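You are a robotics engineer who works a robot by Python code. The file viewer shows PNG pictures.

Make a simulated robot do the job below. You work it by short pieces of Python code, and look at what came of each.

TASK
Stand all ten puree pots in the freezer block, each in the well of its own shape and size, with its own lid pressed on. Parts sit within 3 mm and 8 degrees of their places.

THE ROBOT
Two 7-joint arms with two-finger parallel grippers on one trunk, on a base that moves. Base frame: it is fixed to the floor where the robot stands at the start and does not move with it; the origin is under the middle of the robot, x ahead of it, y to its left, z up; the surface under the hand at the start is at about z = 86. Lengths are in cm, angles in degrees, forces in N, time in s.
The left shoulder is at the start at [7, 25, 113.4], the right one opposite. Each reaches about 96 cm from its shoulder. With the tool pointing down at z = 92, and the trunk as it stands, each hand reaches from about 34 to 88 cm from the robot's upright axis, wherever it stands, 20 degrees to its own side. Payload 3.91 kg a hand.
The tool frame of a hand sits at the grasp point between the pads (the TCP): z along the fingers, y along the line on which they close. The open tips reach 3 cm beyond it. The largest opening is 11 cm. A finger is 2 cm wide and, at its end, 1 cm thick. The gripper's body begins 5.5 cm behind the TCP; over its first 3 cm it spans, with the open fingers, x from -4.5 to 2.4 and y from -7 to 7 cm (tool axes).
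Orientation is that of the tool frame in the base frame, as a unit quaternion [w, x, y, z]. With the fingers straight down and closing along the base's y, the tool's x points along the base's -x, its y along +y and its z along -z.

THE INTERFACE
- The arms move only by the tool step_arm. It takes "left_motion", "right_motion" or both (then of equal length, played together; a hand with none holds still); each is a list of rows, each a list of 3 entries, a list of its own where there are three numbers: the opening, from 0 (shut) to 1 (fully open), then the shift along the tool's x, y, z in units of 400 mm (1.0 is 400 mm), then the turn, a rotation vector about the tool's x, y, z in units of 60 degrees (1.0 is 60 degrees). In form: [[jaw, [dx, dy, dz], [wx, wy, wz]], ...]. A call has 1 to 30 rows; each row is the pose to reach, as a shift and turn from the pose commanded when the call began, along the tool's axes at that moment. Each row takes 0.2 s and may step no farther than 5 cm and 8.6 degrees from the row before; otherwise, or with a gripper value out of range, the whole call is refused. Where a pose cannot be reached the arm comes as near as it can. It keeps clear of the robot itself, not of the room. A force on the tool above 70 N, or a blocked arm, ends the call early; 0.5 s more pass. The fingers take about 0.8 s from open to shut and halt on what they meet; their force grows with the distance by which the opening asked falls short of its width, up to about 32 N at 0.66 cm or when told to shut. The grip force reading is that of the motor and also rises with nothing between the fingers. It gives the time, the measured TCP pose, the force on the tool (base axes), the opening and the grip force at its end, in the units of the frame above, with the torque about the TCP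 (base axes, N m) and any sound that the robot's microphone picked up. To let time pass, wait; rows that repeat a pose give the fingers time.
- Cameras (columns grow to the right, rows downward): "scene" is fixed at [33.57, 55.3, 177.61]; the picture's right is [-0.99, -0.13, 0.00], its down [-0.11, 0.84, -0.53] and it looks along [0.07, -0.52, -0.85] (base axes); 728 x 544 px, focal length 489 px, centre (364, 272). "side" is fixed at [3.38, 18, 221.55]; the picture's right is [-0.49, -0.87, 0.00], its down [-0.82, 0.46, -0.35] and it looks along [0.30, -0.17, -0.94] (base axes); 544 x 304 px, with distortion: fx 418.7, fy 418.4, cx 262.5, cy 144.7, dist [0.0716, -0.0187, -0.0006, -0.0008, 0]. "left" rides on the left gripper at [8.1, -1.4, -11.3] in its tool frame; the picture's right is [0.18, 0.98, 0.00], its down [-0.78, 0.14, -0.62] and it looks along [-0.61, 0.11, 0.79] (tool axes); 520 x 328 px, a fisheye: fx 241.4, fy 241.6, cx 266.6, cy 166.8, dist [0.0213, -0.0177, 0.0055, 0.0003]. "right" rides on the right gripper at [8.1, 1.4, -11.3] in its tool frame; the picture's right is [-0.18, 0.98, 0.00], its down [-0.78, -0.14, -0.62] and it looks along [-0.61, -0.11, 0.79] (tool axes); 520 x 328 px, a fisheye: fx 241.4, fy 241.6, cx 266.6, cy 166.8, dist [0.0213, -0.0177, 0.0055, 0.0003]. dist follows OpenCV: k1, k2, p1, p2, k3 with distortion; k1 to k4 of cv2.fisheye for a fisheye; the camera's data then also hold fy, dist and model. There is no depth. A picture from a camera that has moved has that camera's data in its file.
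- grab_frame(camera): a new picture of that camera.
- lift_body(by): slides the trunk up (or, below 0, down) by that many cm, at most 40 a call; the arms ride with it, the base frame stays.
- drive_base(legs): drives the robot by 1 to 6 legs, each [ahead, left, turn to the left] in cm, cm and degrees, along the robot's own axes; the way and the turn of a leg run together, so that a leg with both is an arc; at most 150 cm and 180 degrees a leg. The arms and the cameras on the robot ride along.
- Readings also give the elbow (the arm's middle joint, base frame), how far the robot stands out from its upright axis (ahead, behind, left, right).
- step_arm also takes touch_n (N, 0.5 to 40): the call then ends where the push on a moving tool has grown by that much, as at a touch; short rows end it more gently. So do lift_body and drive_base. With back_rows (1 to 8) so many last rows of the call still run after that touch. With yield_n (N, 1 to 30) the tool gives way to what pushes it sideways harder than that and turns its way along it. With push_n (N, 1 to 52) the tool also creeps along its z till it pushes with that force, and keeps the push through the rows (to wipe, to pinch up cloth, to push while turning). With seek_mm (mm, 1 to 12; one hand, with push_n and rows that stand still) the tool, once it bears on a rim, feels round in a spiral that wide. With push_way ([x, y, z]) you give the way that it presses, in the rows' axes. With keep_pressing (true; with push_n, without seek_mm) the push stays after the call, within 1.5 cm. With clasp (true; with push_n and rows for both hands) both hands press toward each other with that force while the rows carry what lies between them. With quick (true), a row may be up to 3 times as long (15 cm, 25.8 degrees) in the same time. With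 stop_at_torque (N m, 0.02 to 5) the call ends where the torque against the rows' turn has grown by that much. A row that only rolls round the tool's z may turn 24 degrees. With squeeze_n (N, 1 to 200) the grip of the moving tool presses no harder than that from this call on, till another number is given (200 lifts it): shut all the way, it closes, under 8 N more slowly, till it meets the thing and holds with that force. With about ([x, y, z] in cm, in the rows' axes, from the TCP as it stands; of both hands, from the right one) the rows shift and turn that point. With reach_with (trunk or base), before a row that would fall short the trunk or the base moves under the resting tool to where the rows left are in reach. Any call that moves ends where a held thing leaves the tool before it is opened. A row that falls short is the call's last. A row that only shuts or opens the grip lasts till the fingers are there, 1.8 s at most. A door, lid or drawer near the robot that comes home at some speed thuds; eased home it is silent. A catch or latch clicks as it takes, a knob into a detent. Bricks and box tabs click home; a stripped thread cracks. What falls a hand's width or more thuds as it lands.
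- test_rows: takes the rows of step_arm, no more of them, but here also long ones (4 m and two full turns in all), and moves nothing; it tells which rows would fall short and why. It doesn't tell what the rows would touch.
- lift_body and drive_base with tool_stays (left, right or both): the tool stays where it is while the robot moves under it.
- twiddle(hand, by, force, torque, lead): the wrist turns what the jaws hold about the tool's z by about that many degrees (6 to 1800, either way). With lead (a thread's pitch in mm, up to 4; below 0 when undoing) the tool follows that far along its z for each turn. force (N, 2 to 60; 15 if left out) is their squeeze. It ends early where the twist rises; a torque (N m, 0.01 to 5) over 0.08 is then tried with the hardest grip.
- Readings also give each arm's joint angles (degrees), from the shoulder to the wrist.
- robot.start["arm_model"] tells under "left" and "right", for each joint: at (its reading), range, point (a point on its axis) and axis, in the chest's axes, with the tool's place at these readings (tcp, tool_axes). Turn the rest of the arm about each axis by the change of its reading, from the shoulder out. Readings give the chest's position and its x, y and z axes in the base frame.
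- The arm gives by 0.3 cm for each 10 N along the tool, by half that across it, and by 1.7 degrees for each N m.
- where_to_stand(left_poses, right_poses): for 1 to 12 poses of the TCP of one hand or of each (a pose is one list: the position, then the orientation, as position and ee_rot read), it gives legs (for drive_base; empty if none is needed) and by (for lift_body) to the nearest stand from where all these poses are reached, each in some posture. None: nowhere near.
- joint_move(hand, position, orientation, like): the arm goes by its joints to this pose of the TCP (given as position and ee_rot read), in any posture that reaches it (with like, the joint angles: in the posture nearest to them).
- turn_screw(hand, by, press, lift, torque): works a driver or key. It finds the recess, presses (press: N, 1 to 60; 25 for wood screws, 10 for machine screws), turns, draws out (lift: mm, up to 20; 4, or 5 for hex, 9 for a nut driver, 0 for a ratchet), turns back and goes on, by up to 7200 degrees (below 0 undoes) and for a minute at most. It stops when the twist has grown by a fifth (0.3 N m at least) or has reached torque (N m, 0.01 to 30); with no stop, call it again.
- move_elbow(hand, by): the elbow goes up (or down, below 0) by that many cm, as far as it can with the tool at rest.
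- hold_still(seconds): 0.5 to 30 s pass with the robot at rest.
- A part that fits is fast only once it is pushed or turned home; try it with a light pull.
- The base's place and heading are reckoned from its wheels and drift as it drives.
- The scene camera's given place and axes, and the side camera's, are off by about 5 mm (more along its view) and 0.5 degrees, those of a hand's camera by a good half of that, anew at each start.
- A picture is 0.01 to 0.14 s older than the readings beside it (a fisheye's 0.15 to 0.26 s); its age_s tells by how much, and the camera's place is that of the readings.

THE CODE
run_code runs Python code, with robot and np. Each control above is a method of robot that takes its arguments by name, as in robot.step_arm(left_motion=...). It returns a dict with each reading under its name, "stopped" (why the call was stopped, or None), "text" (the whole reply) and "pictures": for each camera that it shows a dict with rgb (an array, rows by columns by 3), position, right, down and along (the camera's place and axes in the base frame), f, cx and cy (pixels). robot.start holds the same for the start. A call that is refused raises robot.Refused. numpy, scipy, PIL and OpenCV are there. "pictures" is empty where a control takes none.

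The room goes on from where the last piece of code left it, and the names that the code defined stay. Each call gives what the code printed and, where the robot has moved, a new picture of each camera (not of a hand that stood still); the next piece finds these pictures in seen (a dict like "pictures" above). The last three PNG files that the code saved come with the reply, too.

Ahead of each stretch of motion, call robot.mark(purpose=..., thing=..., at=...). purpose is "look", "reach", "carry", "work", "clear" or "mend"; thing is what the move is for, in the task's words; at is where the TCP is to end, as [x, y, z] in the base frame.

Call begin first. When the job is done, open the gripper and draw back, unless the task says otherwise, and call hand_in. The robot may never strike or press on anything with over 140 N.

Request:
begin()

```text
The code runs in /workdir/runs/start0.
time_s: 0.0
left_position: [68.88, 16.88, 114.97]
left_ee_rot: [0.0, -0.001, 1.0, 0.001]
left_ft_force: [-0.7, 0.6, 0.2]
left_torque: [-0.02, 0.03, 0.01]
left_grip_width: 10.99
left_finger_force: 0.0
left_joint angles: [96.8, 24.4, -68.0, 70.1, 87.3, -115.3, 46.3]
left_elbow: [43.62, 40.04, 118.71]
right_position: [45.2, -36.13, 111.25]
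right_ee_rot: [-0.001, 0.0, 1.0, 0.0]
right_ft_force: [-0.6, 0.4, -0.7]
right_torque: [-0.02, 0.02, -0.02]
right_grip_width: 11.0
right_finger_force: 0.1
right_joint angles: [89.5, 68.5, -60.5, 118.7, -75.4, 115.2, -126.6]
right_elbow: [23.38, -61.58, 114.52]
trunk travel left (down, up): [-56.9, 37.1]
robot x, y, heading: [-0.21, 0.47, -0.1]
stands out: [74.7, 29.0, 48.3, 69.8]
chest position: [0.53, -0.05, 113.37]
chest axes: [[1.0, 0.0, -0.0039], [0.0, 1.0, 0.0009], [0.0039, -0.0009, 1.0]]
at 0 s; pictures: scene, right, left, side
```

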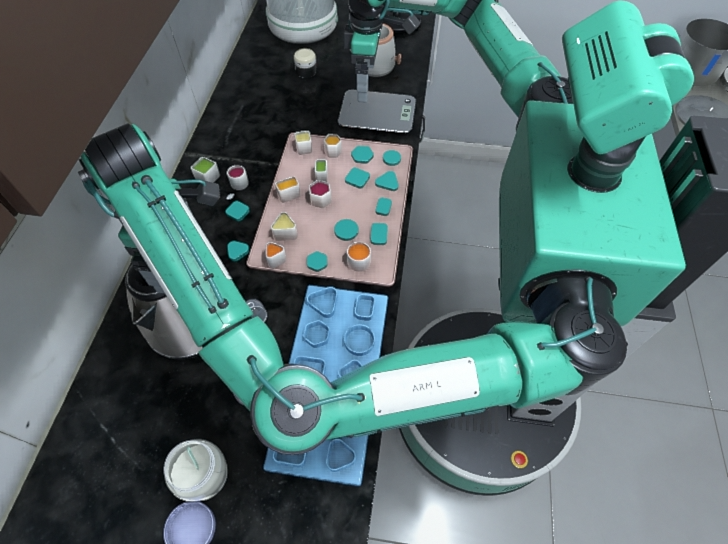

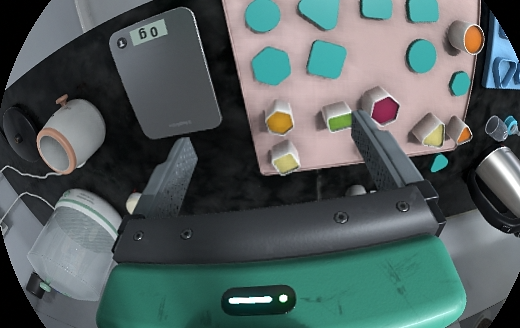

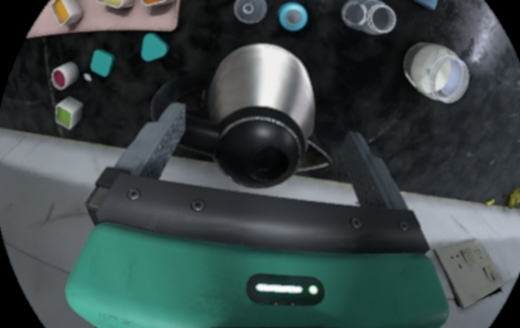

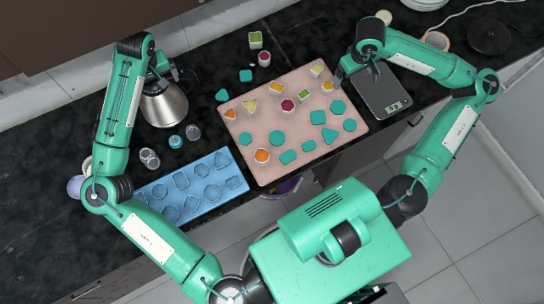

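```python
import numpy as np, cv2, json
from PIL import Image
S=robot.start
print(S.keys())
for k,v in S['pictures'].items():
    print(k,{a:(b if a!='rgb' else b.shape) for a,b in v.items()})
print(S['arm_model'])
def crop(img,box,sc,name):
    im=Image.fromarray(img).crop(box); im=im.resize((im.width*sc,im.height*sc),Image.BICUBIC); im.save(name)
crop(S['pictures']['scene']['rgb'],(180,110,430,310),5,'a.png')
crop(S['pictures']['scene']['rgb'],(220,270,430,500),5,'b.png')
crop(S['pictures']['side']['rgb'],(110,20,380,240),5,'c.png')
```

```text
dict_keys(['stopped', 'text', 'time_s', 'left_position', 'left_ee_rot', 'left_ft_force', 'left_torque', 'left_grip_width', 'left_finger_force', 'left_joint angles', 'left_elbow', 'right_position', 'right_ee_rot', 'right_ft_force', 'right_torque', 'right_grip_width', 'right_finger_force', 'right_joint angles', 'right_elbow', 'trunk travel left (down, up)', 'robot x, y, heading', 'stands out', 'chest position', 'chest axes', 'pictures', 'arm_model'])
scene {'position': array([ 33.57,  55.3 , 177.61]), 'right': array([-0.9914, -0.1306,  0.    ]), 'down': array([-0.1111,  0.8428, -0.5266]), 'along': array([ 0.0688, -0.5221, -0.8501]), 'f': 488.8, 'cx': 364.0, 'cy': 272.0, 'age_s': 0.024, 'rgb': (544, 728, 3)}
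right {'position': array([ 37.04, -34.65, 122.45]), 'right': array([ 1.783e-01,  9.840e-01, -3.000e-04]), 'down': array([ 0.7765, -0.1406,  0.6143]), 'along': array([ 0.6044, -0.1097, -0.7891]), 'f': 241.4, 'cx': 266.6, 'cy': 166.8, 'fy': 241.6, 'dist': array([ 0.0213, -0.0177,  0.0055,  0.0003]), 'model': 'fisheye', 'age_s': 0.24, 'rgb': (328, 520, 3)}
left {'position': array([ 60.88,  15.43, 126.44]), 'right': array([-1.796e-01,  9.837e-01, -5.000e-04]), 'down': array([0.775 , 0.1418, 0.6159]), 'along': array([ 0.6059,  0.1102, -0.7878]), 'f': 241.4, 'cx': 266.6, 'cy': 166.8, 'fy': 241.6, 'dist': array([ 0.0213, -0.0177,  0.0055,  0.0003]), 'model': 'fisheye', 'age_s': 0.233, 'rgb': (328, 520, 3)}
side {'position': array([  3.38,  18.  , 221.55]), 'right': array([-0.4913, -0.871 ,  0.    ]), 'down': array([-0.8174,  0.4611, -0.3454]), 'along': array([ 0.3008, -0.1697, -0.9385]), 'f': 418.7, 'cx': 262.5, 'cy': 144.7, 'fy': 418.4, 'dist': array([ 0.0716, -0.0187, -0.0006, -0.0008,  0.    ]), 'model': 'radial', 'age_s': 0.042, 'rgb': (304, 544, 3)}
{'left': {'at': [96.82, 24.44, -68.01, 70.11, 87.32, -115.32, 46.31], 'range': [[-66.0, 170.0], [-23.0, 147.0], [-147.0, 147.0], [2.0, 144.0], [-164.0, 164.0], [-115.0, 115.0], [-172.0, 172.0]], 'point': [[6.55, 17.54, 0.04], [6.55, 25.1, 0.04], [17.39, 30.07, 1.37], [43.36, 39.97, 5.33], [52.2, 33.59, 10.37], [67.86, 17.17, 21.25], [67.89, 17.17, 15.75]], 'axis': [[0.0, -1.0, 0.0009], [-0.1227, 0.0009, 0.9924], [-0.9035, -0.4138, -0.1113], [0.2675, -0.3417, -0.9009], [-0.6222, 0.6526, -0.4323], [-0.7224, -0.6915, -0.0042], [-0.0065, 0.0007, 1.0]], 'slides': [False, False, False, False, False, False, False], 'tcp': [67.98, 17.16, 2.25], 'tool_axes': [[-1.0, -0.001, -0.0065], [-0.001, 1.0, -0.0008], [0.0065, -0.0007, -1.0]]}, 'right':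 {'at': [89.5, 68.49, -60.53, 118.67, -75.44, 115.18, -126.63], 'range': [[-66.0, 170.0], [-23.0, 147.0], [-147.0, 147.0], [2.0, 144.0], [-164.0, 164.0], [-115.0, 115.0], [-172.0, 172.0]], 'point': [[6.55, -17.34, 0.08], [6.55, -24.9, 0.08], [10.95, -36.06, 0.07], [22.84, -61.47, 1.02], [30.62, -54.19, 6.56], [44.13, -35.91, 17.34], [44.17, -35.91, 11.84]], 'axis': [[0.0, -1.0, 0.0009], [-0.0047, -0.0009, -1.0], [0.3666, -0.9304, -0.0009], [-0.4535, -0.1795, 0.873], [0.5369, 0.7268, 0.4284], [-0.8026, 0.5965, -0.0062], [0.0069, -0.0011, -1.0]], 'slides': [False, False, False, False, False, False, False], 'tcp': [44.26, -35.93, -1.66], 'tool_axes': [[-1.0, -0.0001, -0.0069], [-0.0001, 1.0, -0.0011], [0.0069, -0.0011, -1.0]]}}
at 0 s; pictures: a.png, b.png, c.png
```

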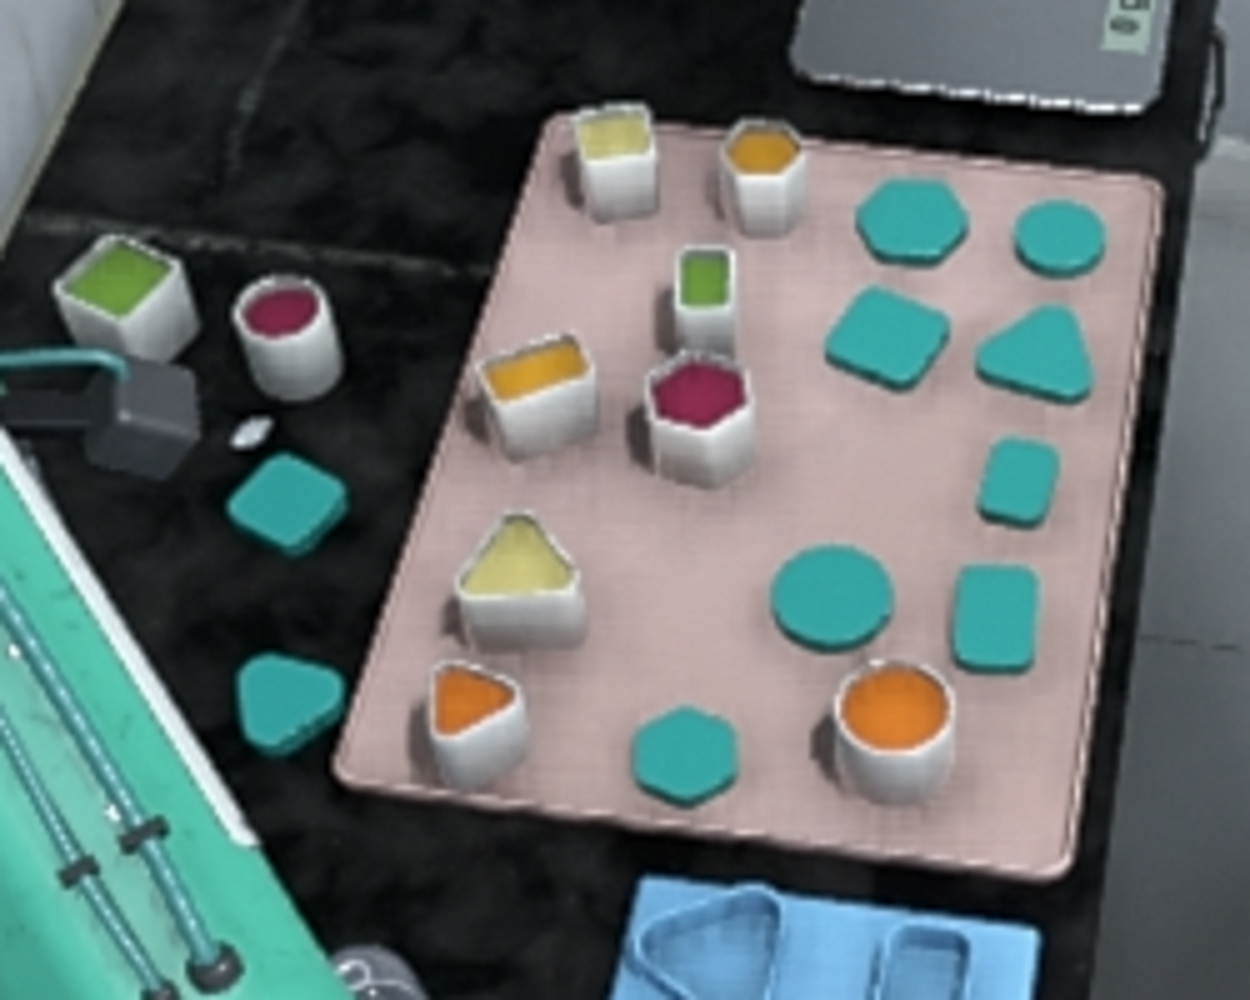

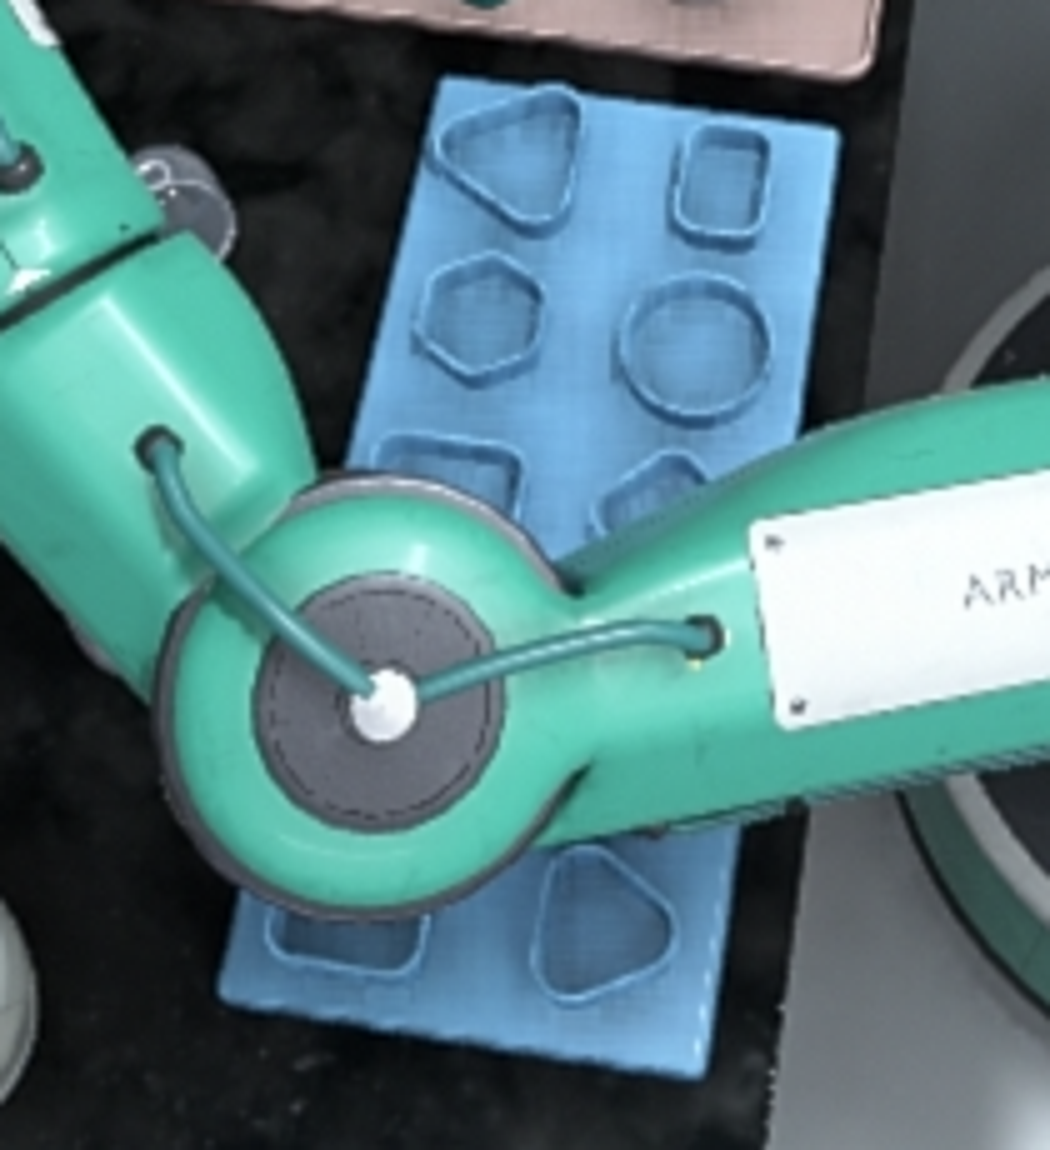

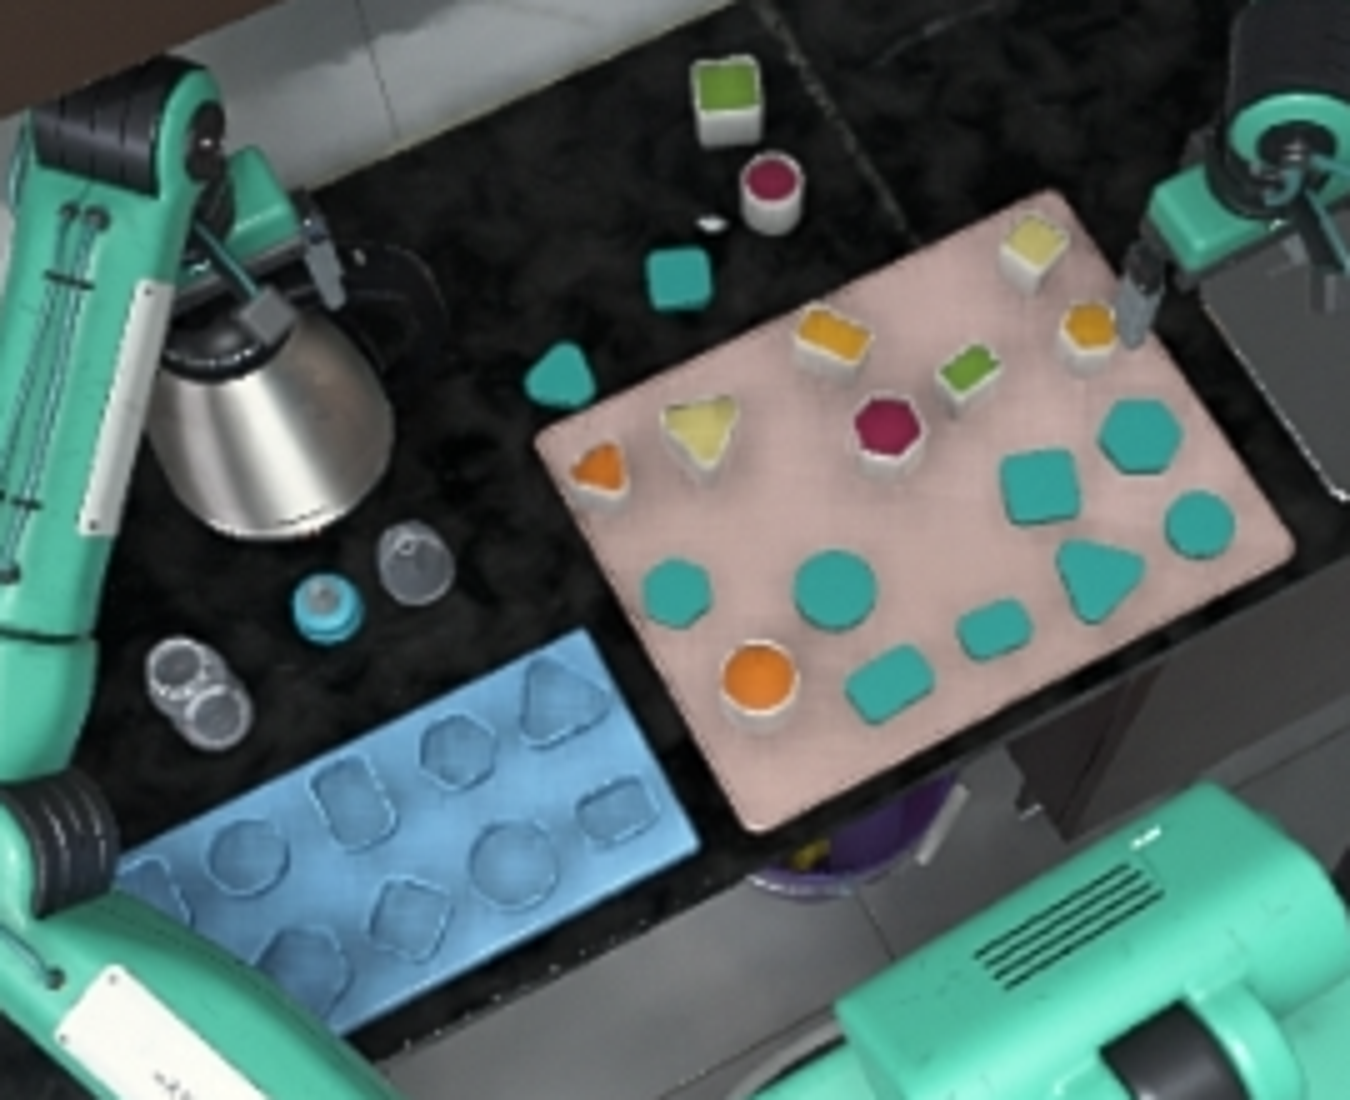

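```python
import os
open('geo.py','w').write('''
import numpy as np, cv2
from PIL import Image, ImageDraw
from scipy.spatial.transform import Rotation as Rot
def camR(c): return np.array([c['right'],c['down'],c['along']],float)
def proj(c,P):
    P=np.asarray(P,float); sh=P.shape[:-1]
    Q=(P.reshape(-1,3)-c['position'])@camR(c).T
    x=Q[:,0]/Q[:,2]; y=Q[:,1]/Q[:,2]
    m=c.get('model')
    if m=='fisheye':
        rr=np.hypot(Q[:,0],Q[:,1])+1e-12
        th=np.arctan2(rr,Q[:,2]); k=c['dist']
        td=th*(1+k[0]*th**2+k[1]*th**4+k[2]*th**6+k[3]*th**8)
        x=Q[:,0]/rr*td; y=Q[:,1]/rr*td
    elif m=='radial':
        k1,k2,p1,p2,k3=c['dist']; r2=x*x+y*y; g=1+k1*r2+k2*r2**2+k3*r2**3
        x,y=x*g+2*p1*x*y+p2*(r2+2*x*x), y*g+p1*(r2+2*y*y)+2*p2*x*y
    return np.stack([c['f']*x+c['cx'],c.get('fy',c['f'])*y+c['cy']],-1).reshape(sh+(2,))
def ray(c,uv):
    uv=np.asarray(uv,float).reshape(-1,2)
    x=(uv[:,0]-c['cx'])/c['f']; y=(uv[:,1]-c['cy'])/c.get('fy',c['f'])
    m=c.get('model')
    if m=='fisheye':
        td=np.hypot(x,y)+1e-12; th=td.copy(); k=c['dist']
        for i in range(20): th=td/(1+k[0]*th**2+k[1]*th**4+k[2]*th**6+k[3]*th**8)
        d=np.stack([x/td*np.sin(th),y/td*np.sin(th),np.cos(th)],-1)
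    else:
        if m=='radial':
            k1,k2,p1,p2,k3=c['dist']; x0,y0=x.copy(),y.copy()
            for i in range(20):
                r2=x*x+y*y; g=1+k1*r2+k2*r2**2+k3*r2**3
                x,y=(x0-2*p1*x*y-p2*(r2+2*x*x))/g,(y0-p1*(r2+2*y*y)-2*p2*x*y)/g
        d=np.stack([x,y,np.ones_like(x)],-1); d/=np.linalg.norm(d,axis=1)[:,None]
    return d@camR(c)
def onz(c,uv,z):
    d=ray(c,uv); t=(z-c['position'][2])/d[:,2]
    return (c['position']+d*t[:,None]).squeeze()
def tri(obs):
    A=np.zeros((3,3)); b=np.zeros(3)
    for c,uv in obs:
        d=ray(c,uv)[0]; M=np.eye(3)-np.outer(d,d); A+=M; b+=M@c['position']
    p=np.linalg.solve(A,b)
    return p,[np.round(proj(c,p)-np.array(uv),1) for c,uv in obs]
def ortho(c,xr,yr,z,s=20,img=None):
    # picture: up = +x, left = +y
    xs=np.arange(xr[1],xr[0],-1/s); ys=np.arange(yr[1],yr[0],-1/s)
    X,Y=np.meshgrid(xs,ys,indexing='ij')
    uv=proj(c,np.stack([X,Y,np.full_like(X,z)],-1)).astype(np.float32)
    im=c['rgb'] if img is None else img
    return np.clip(cv2.remap(im.astype(np.float32),uv[...,0],uv[...,1],cv2.INTER_CUBIC),0,255).astype(np.uint8)
def gridded(o,xr,yr,s,step=5):
    im=Image.fromarray(o); d=ImageDraw.Draw(im,'RGBA')
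    for x in range(int(np.ceil(xr[0]/step))*step,int(xr[1])+1,step):
        r=(xr[1]-x)*s; d.line([(0,r),(im.width,r)],fill=(255,255,0,70)); d.text((2,r),str(x),fill=(255,255,0,255))
    for y in range(int(np.ceil(yr[0]/step))*step,int(yr[1])+1,step):
        q=(yr[1]-y)*s; d.line([(q,0),(q,im.height)],fill=(255,255,0,70)); d.text((q+2,2),str(y),fill=(255,255,0,255))
    return im
def crop(img,box,sc,name=None):
    im=Image.fromarray(np.clip(img,0,255).astype(np.uint8)).crop(box); im=im.resize((int(im.width*sc),int(im.height*sc)),Image.BICUBIC)
    if name: im.save(name)
    return im
''')
exec(open('geo.py').read())
def grab(cam,n=6):
    fs=[robot.grab_frame(camera=cam)['pictures'][cam] for i in range(n)]
    c=dict(fs[-1]); c['rgb']=np.mean([f['rgb'].astype(np.float32) for f in fs],0)
    return c
C0={k:grab(k,10) for k in ['scene','side','left','right']}
xr=(25,80);yr=(-35,55)
gridded(ortho(C0['scene'],xr,yr,87,16),xr,yr,16).save('a.png')
gridded(ortho(C0['side'],xr,yr,87,16),xr,yr,16).save('b.png')
gridded(ortho(C0['right'],xr,yr,87,16),xr,yr,16).save('c.png')
print(robot.grab_frame(camera='scene')['text'])
```

```text
taken
at 0 s; pictures: a.png, b.png, c.png
```

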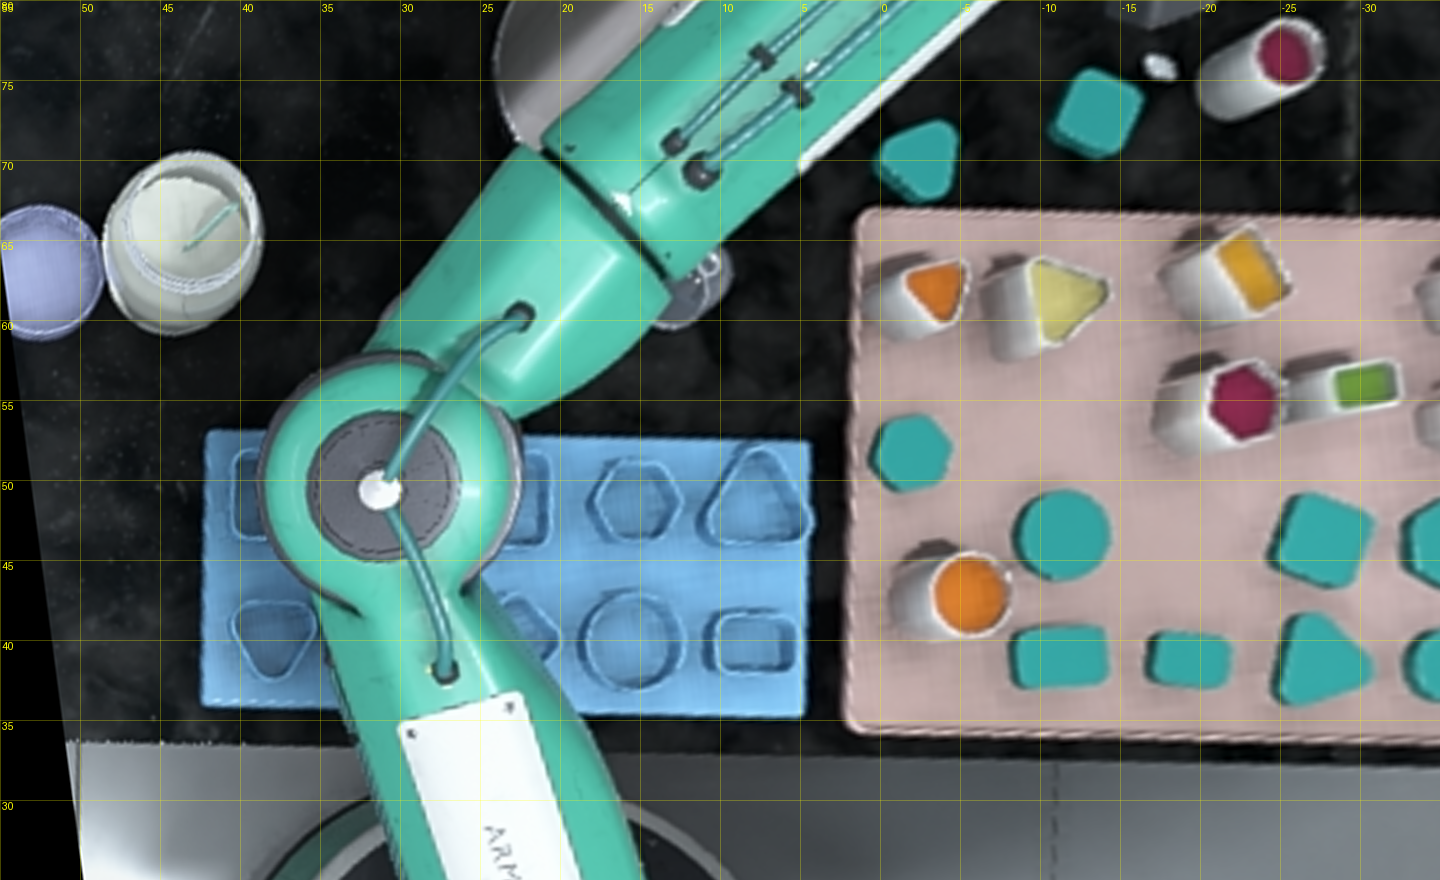

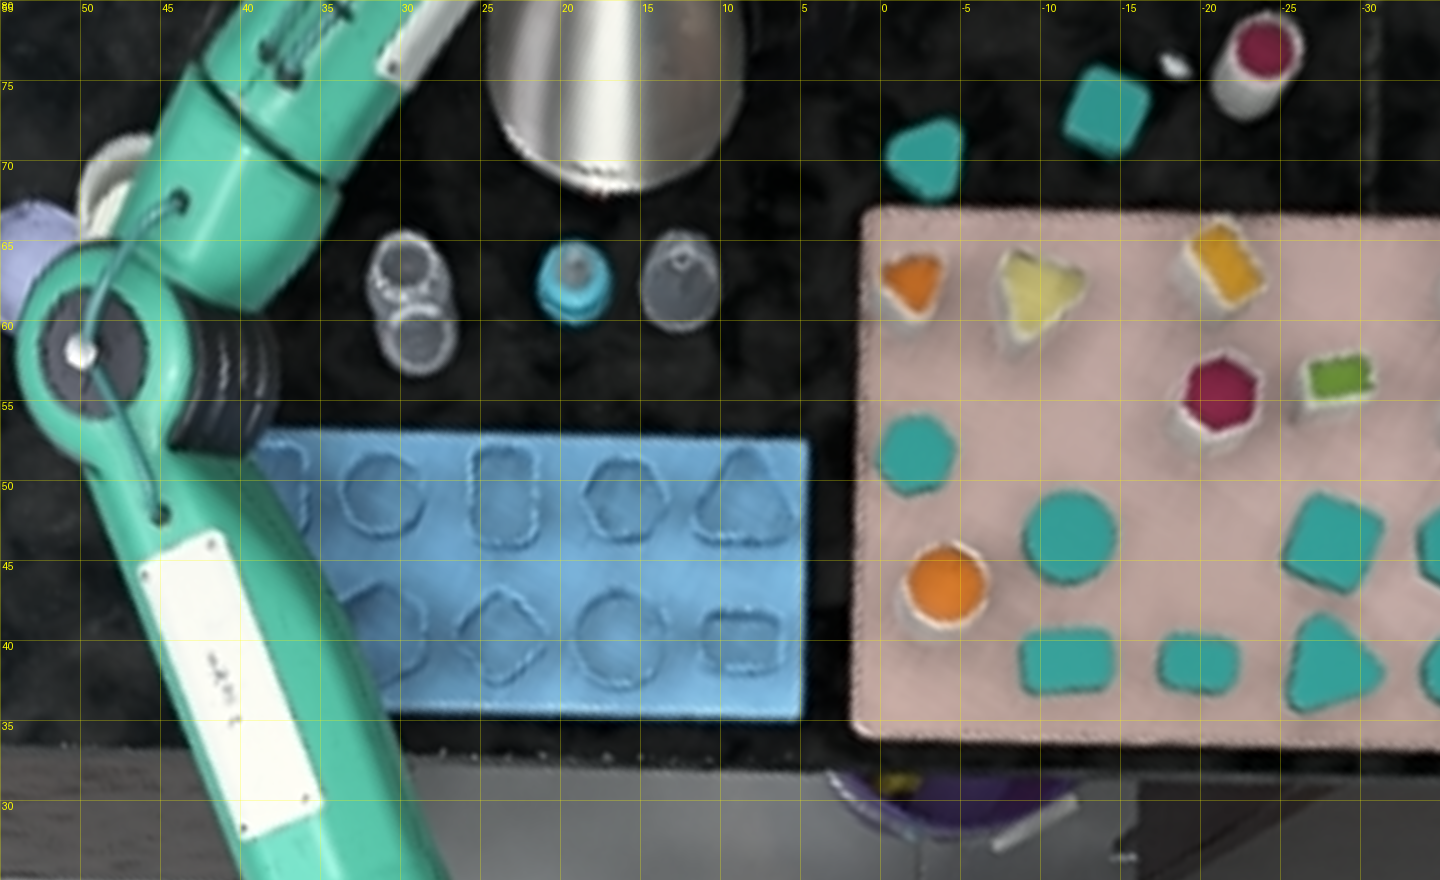

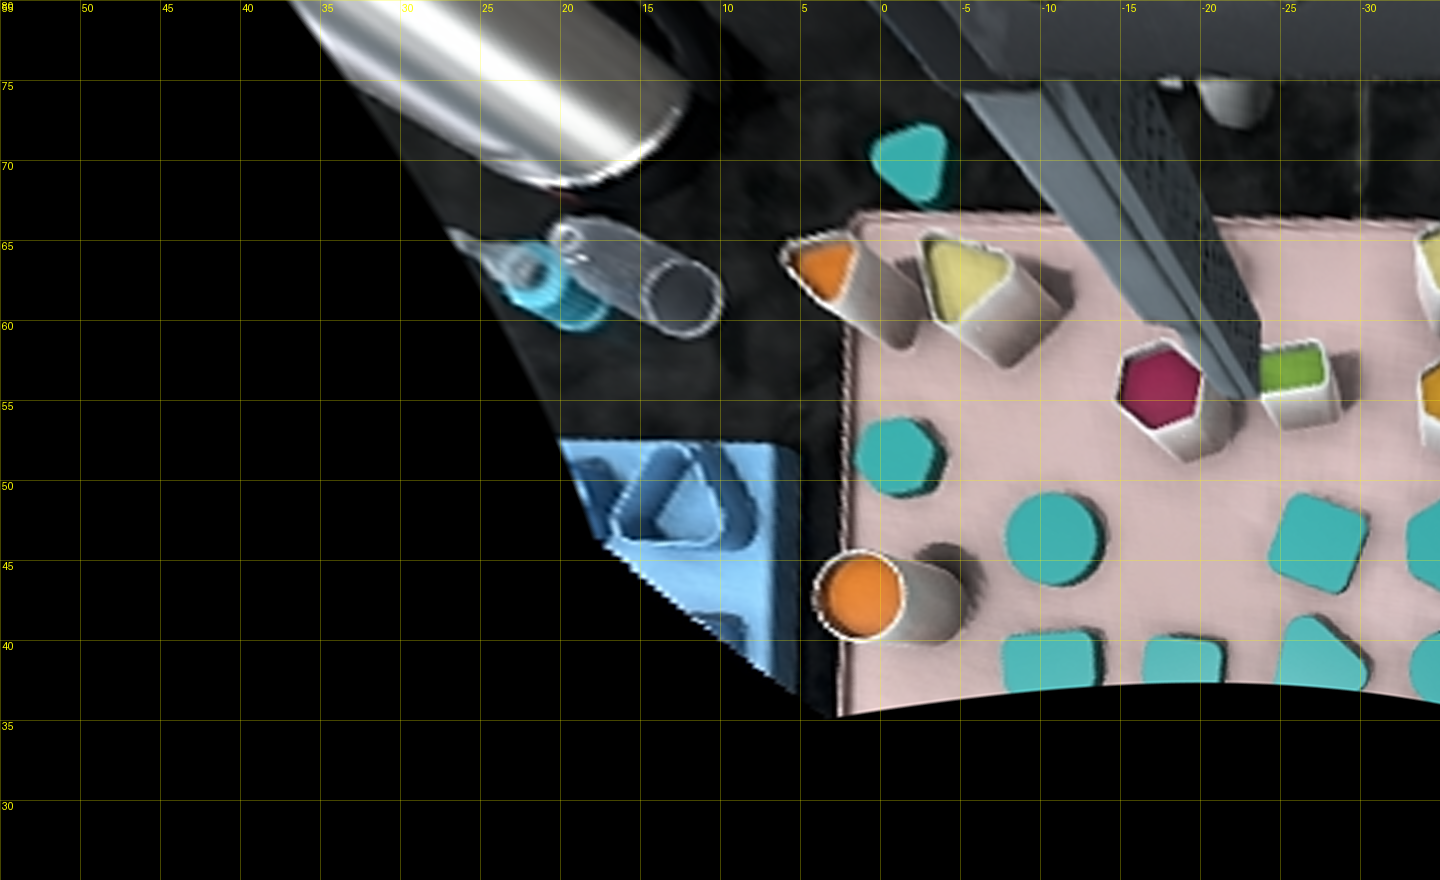

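```python
crop(C0['right']['rgb'],(220,0,520,200),5,'a.png')
crop(C0['left']['rgb'],(20,0,260,150),6,'b.png')
crop(C0['scene']['rgb'],(180,120,420,300),6,'c.png')
```

```text
at 0 s; pictures: a.png, b.png, c.png
```

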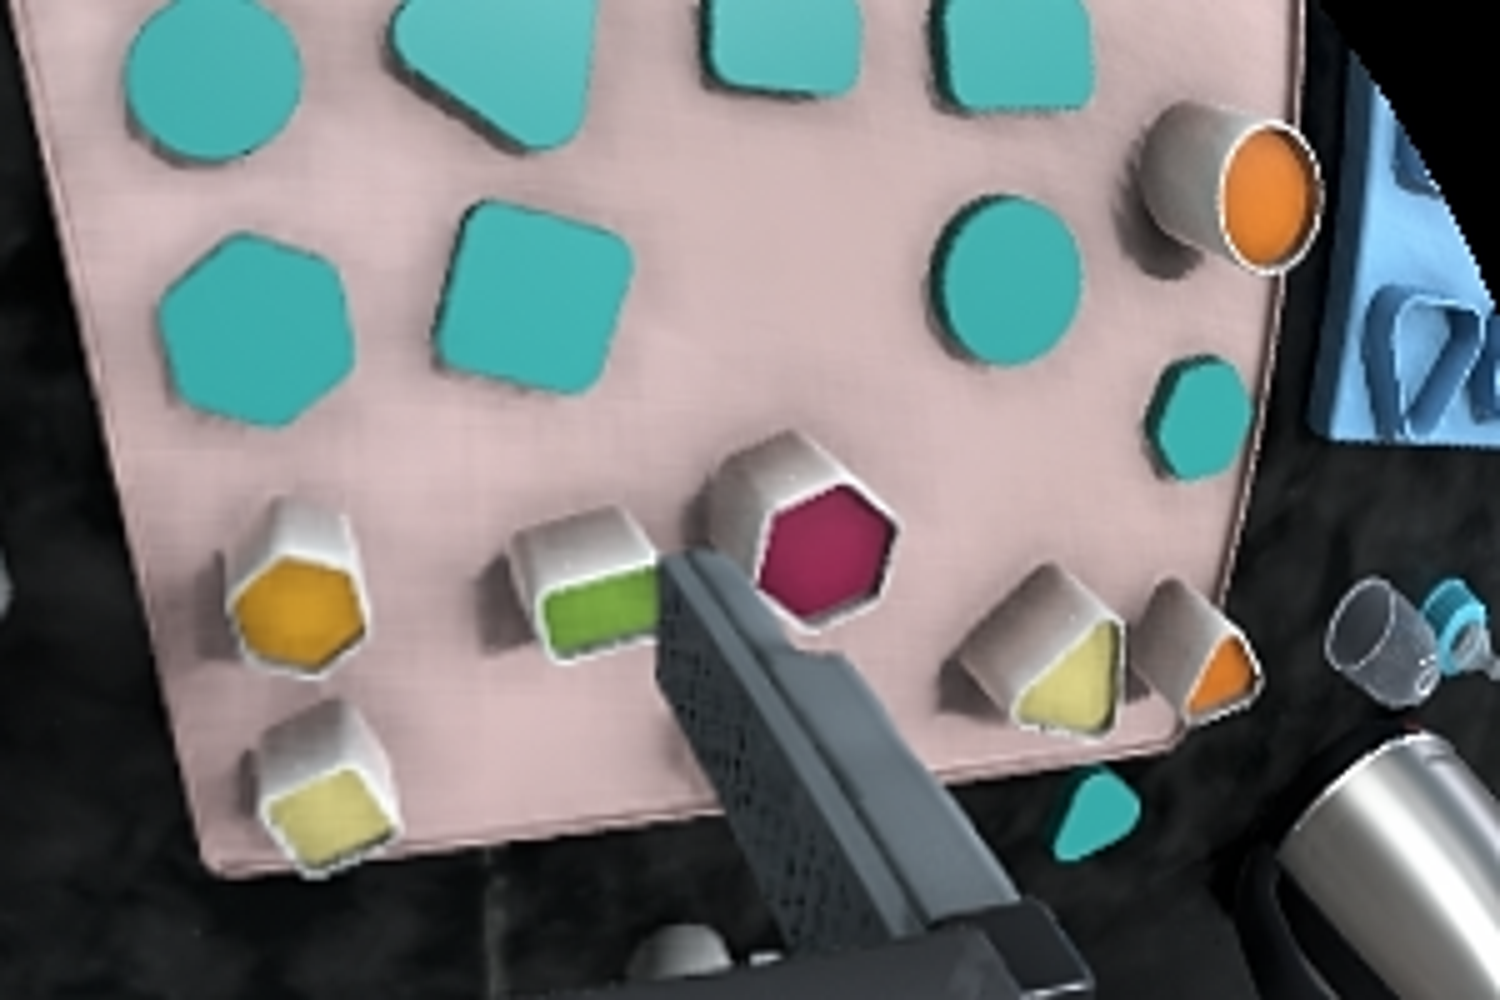

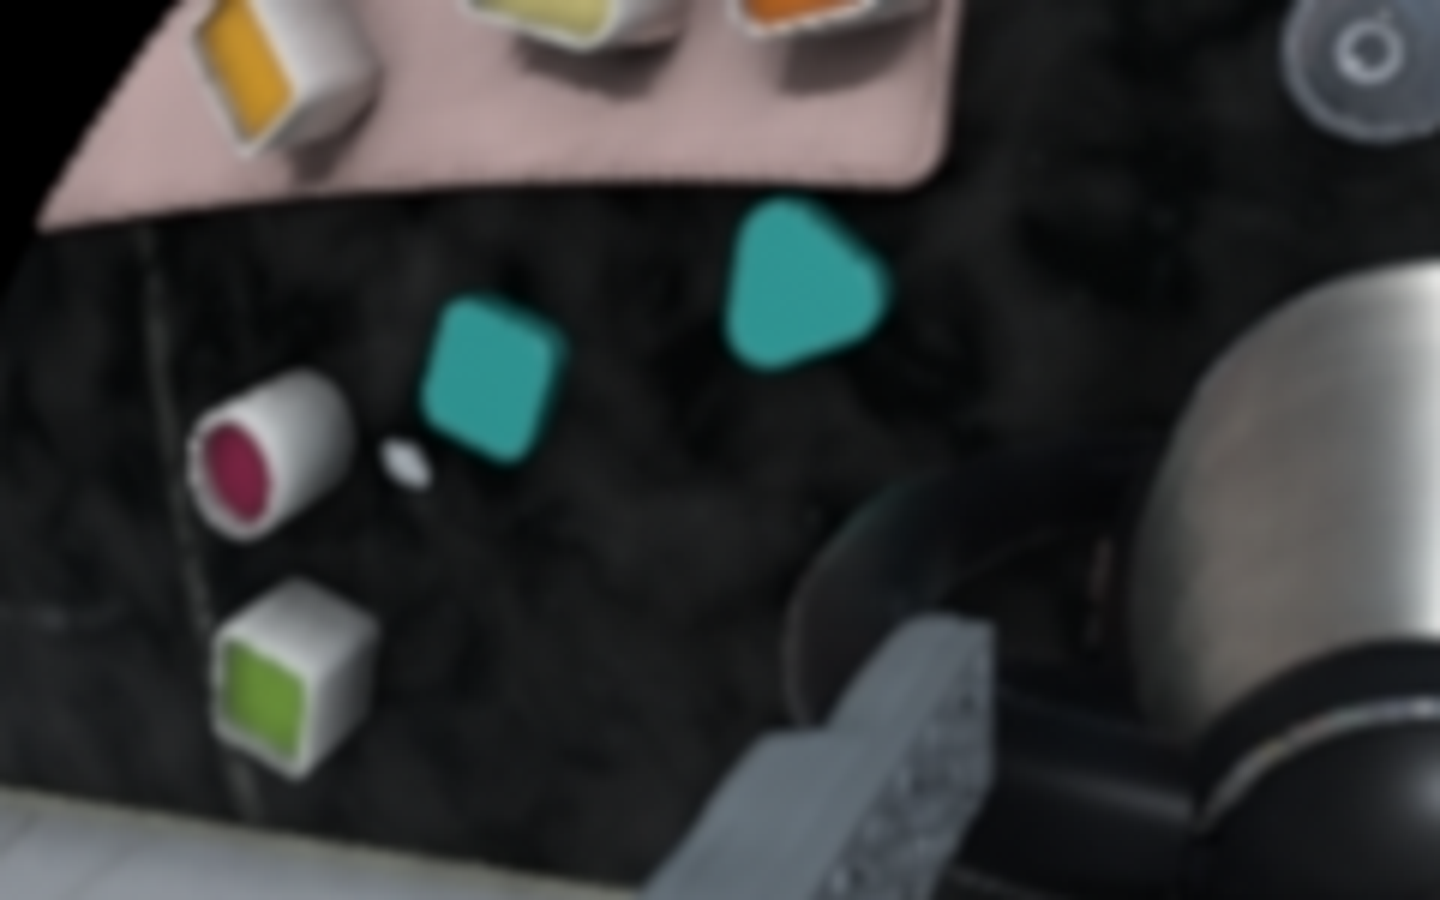

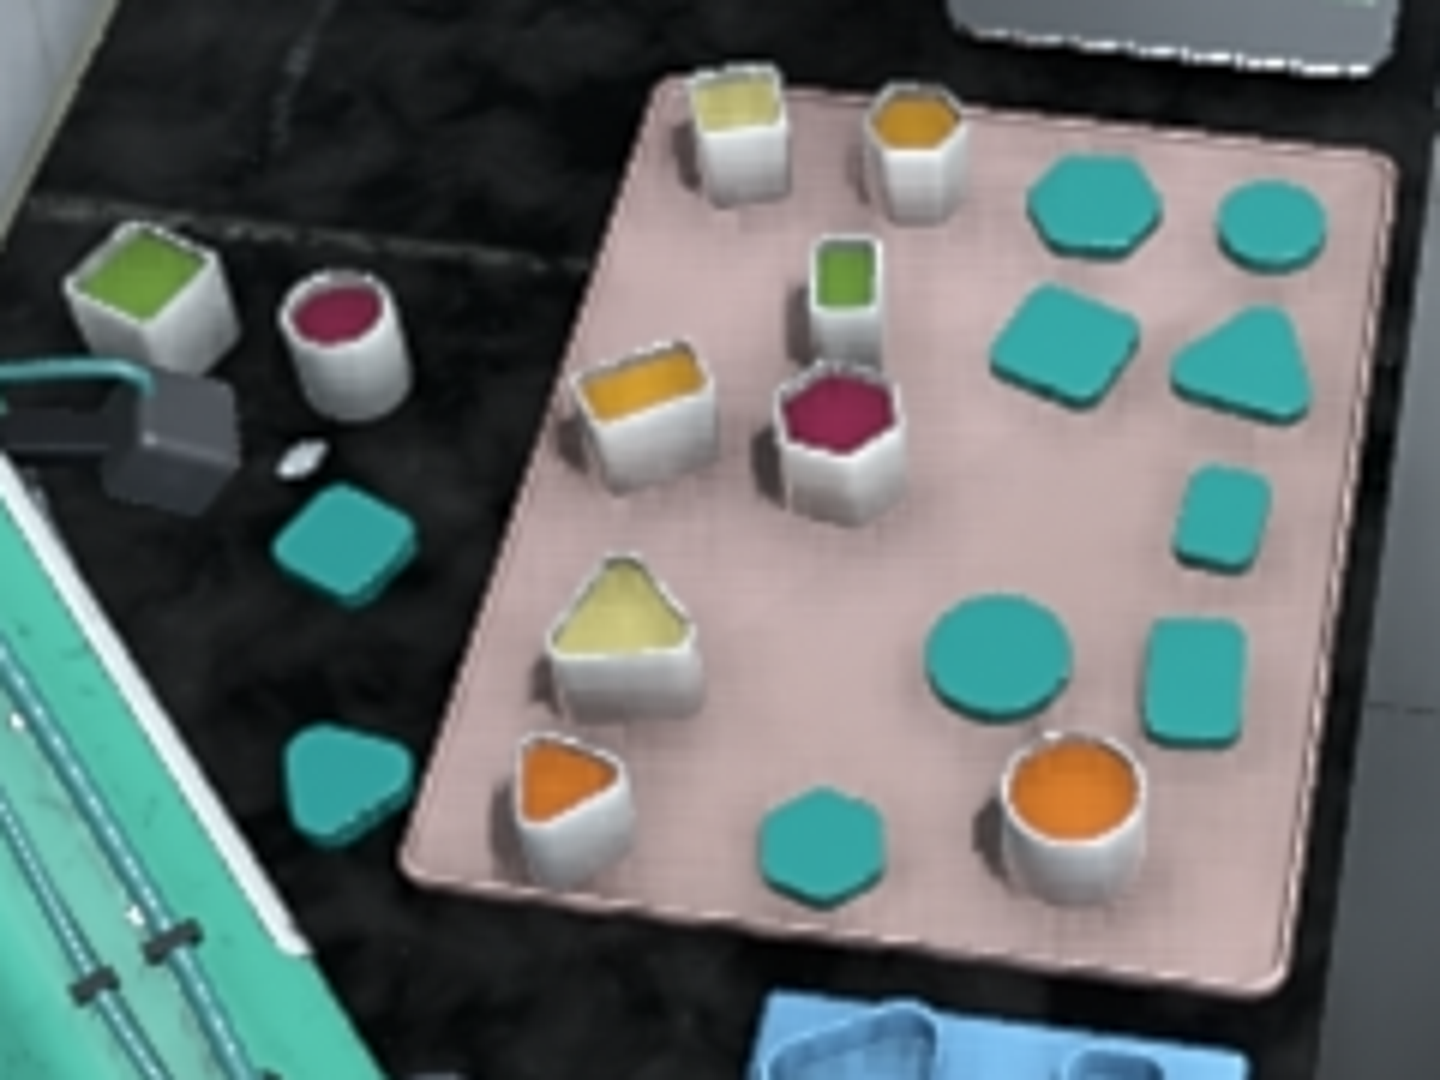

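```python
open('fit.py','w').write('''
from scipy.ndimage import map_coordinates, gaussian_filter1d
from scipy.optimize import least_squares
NS={'tri':3,'sq':4,'hex':6,'rec':4,'rnd':0}
SYM={'tri':120,'sq':90,'hex':60,'rec':180,'rnd':0}
def outline(kind,a,b,r,off=0,ne=8,nc=4):
    """yaw 0: a flat face has normal +x (rec: a is the half length along x)"""
    if kind=='rnd':
        t=np.linspace(0,2*np.pi,4*(ne+nc),endpoint=False); N=np.stack([np.cos(t),np.sin(t)],1); return N*(a+off),N
    n=NS[kind]; ang=np.arange(n)*2*np.pi/n
    if kind=='hex': ne=max(2,ne*3//4); nc=max(1,nc//2)
    if kind=='tri': nc=nc*3//2
    ap=np.array([a,b,a,b]) if kind=='rec' else np.full(n,a)
    nn=np.stack([np.cos(ang),np.sin(ang)],1)
    V=[np.linalg.solve(np.array([nn[i],nn[(i+1)%n]]),[ap[i]-r,ap[(i+1)%n]-r]) for i in range(n)]
    P=[];N=[]
    for i in range(n):
        s=((np.arange(ne)+.5)/ne)[:,None]
        P.append(V[i-1]*(1-s)+V[i]*s+nn[i]*(r+off)); N.append(np.tile(nn[i],(ne,1)))
        t=ang[i]+(np.arange(nc)+.5)/nc*2*np.pi/n; m=np.stack([np.cos(t),np.sin(t)],1)
        P.append(V[i]+m*(r+off)); N.append(m)
    return np.vstack(P),np.vstack(N)
def R2(d):
    t=np.radians(d); return np.array([[np.cos(t),-np.sin(t)],[np.sin(t),np.cos(t)]])
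def ring(o,off=0,z=None,**k):
    P,N=outline(o['kind'],o['a'],o.get('b',0),o.get('r',0),off,**k)
    M=R2(o['yaw']); P=P@M.T+[o['x'],o['y']]; N=N@M.T
    return np.c_[P,np.full(len(P),o['z'] if z is None else z)],np.c_[N,np.zeros(len(N))]
def lum(im): return im[...,0]*.299+im[...,1]*.587+im[...,2]*.114
def samp(im,uv):
    if im.ndim==3: return np.stack([samp(im[...,i],uv) for i in range(3)],-1)
    sh=uv.shape[:-1]; u=uv.reshape(-1,2)
    return map_coordinates(im,[u[:,1],u[:,0]],order=3,mode='nearest').reshape(sh)
def imnormals(c,P,N):
    uv=proj(c,P); T=np.cross([0,0,1],N); t=proj(c,P+.01*T)-uv; n=np.stack([t[:,1],-t[:,0]],1); n/=np.linalg.norm(n,axis=1)[:,None]
    s=np.sign(((proj(c,P+.01*N)-uv)*n).sum(1)); return uv,n*s[:,None]
def edges(c,F,P,N,w,sign=-1,thr=4):
    """strongest step of feature picture F along the outward normal; sign -1: falls outward, 0: either"""
    uv,n=imnormals(c,P,N); s=np.arange(-w-1,w+1.01,.1)
    pr=samp(F,uv[:,None]+s[None,:,None]*n[:,None])
    g=gaussian_filter1d(pr,4,axis=1,order=1,mode='nearest')*10
    g=np.abs(g) if sign==0 else g*sign
    g=g[:,10:-10]; s=s[10:-10]
    k=g.argmax(1); st=g.max(1); H,W=F.shape
    e=uv+s[k][:,None]*n
    ok=(k>0)&(k<len(s)-1)&(st>thr)&(e[:,0]>2)&(e[:,0]<W-3)&(e[:,1]>2)&(e[:,1]<H-3)
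    return e,n,ok,st
def tealF(im):
    im=im.astype(np.float32); return (im[...,1]+im[...,2])/2-im[...,0]
def overlay(c,rings,pts=None,sc=6,pad=10,box=None):
    U=[proj(c,P) for P in rings]
    if box is None:
        A=np.vstack(U); box=(int(A[:,0].min()-pad),int(A[:,1].min()-pad),int(A[:,0].max()+pad),int(A[:,1].max()+pad))
    im=crop(c['rgb'],box,sc); d=ImageDraw.Draw(im)
    for u in U:
        q=(u-box[:2]+.5)*sc
        for p in q: d.ellipse([p[0]-1,p[1]-1,p[0]+1,p[1]+1],fill=(255,0,0))
    if pts is not None:
        for p in (pts-box[:2]+.5)*sc: d.ellipse([p[0]-1,p[1]-1,p[0]+1,p[1]+1],fill=(255,255,0))
    return im
def sheet(ims,name,W=1500):
    x=y=h=0; pos=[]
    for im in ims:
        if x+im.width>W and x>0: x=0;y+=h;h=0
        pos.append((x,y)); x+=im.width; h=max(h,im.height)
    o=Image.new('RGB',(max(p[0]+i.width for p,i in zip(pos,ims)),y+h))
    for p,im in zip(pos,ims): o.paste(im,p)
    o.save(name)
''')
exec(open('fit.py').read())
def O(kind,x,y,z,yaw,a,r=0,b=0): return dict(kind=kind,x=x,y=y,z=z,yaw=yaw,a=a,b=b,r=r)
xr=(32,88);yr=(-42,4)
gridded(ortho(C0['scene'],xr,yr,87,20),xr,yr,20).save('a.png')
gridded(ortho(C0['scene'],xr,yr,90.7,20),xr,yr,20).save('b.png')
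gridded(ortho(C0['right'],xr,yr,90.7,20),xr,yr,20).save('c.png')
sc,sd,rt,lf=[C0[k] for k in ['scene','side','right','left']]
print(tri([(sc,(180+1075/6-.5,120+790/6-.5)),(rt,(220+1271/5-.5,196/5-.5))]))
print(tri([(sc,(180+998/6-.5,120+652/6-.5)),(rt,(220+1012/5-.5,281/5-.5))]))
print(tri([(sc,(180+915/6-.5,120+117/6-.5)),(rt,(220+299/5-.5,615/5-.5))]))
```

```text
(array([42.21508797, -2.87930002, 91.05568106]), [array([0.8, 0.2]), array([-0. ,  1.1])])
(array([ 46.33473141, -11.14810744,  87.54573347]), [array([0.8, 0.3]), array([-0. ,  1.2])])
(array([ 53.58126784, -35.7709025 ,  90.88453014]), [array([0.3, 0.3]), array([-0.1,  0.7])])
at 0 s; pictures: a.png, b.png, c.png
```

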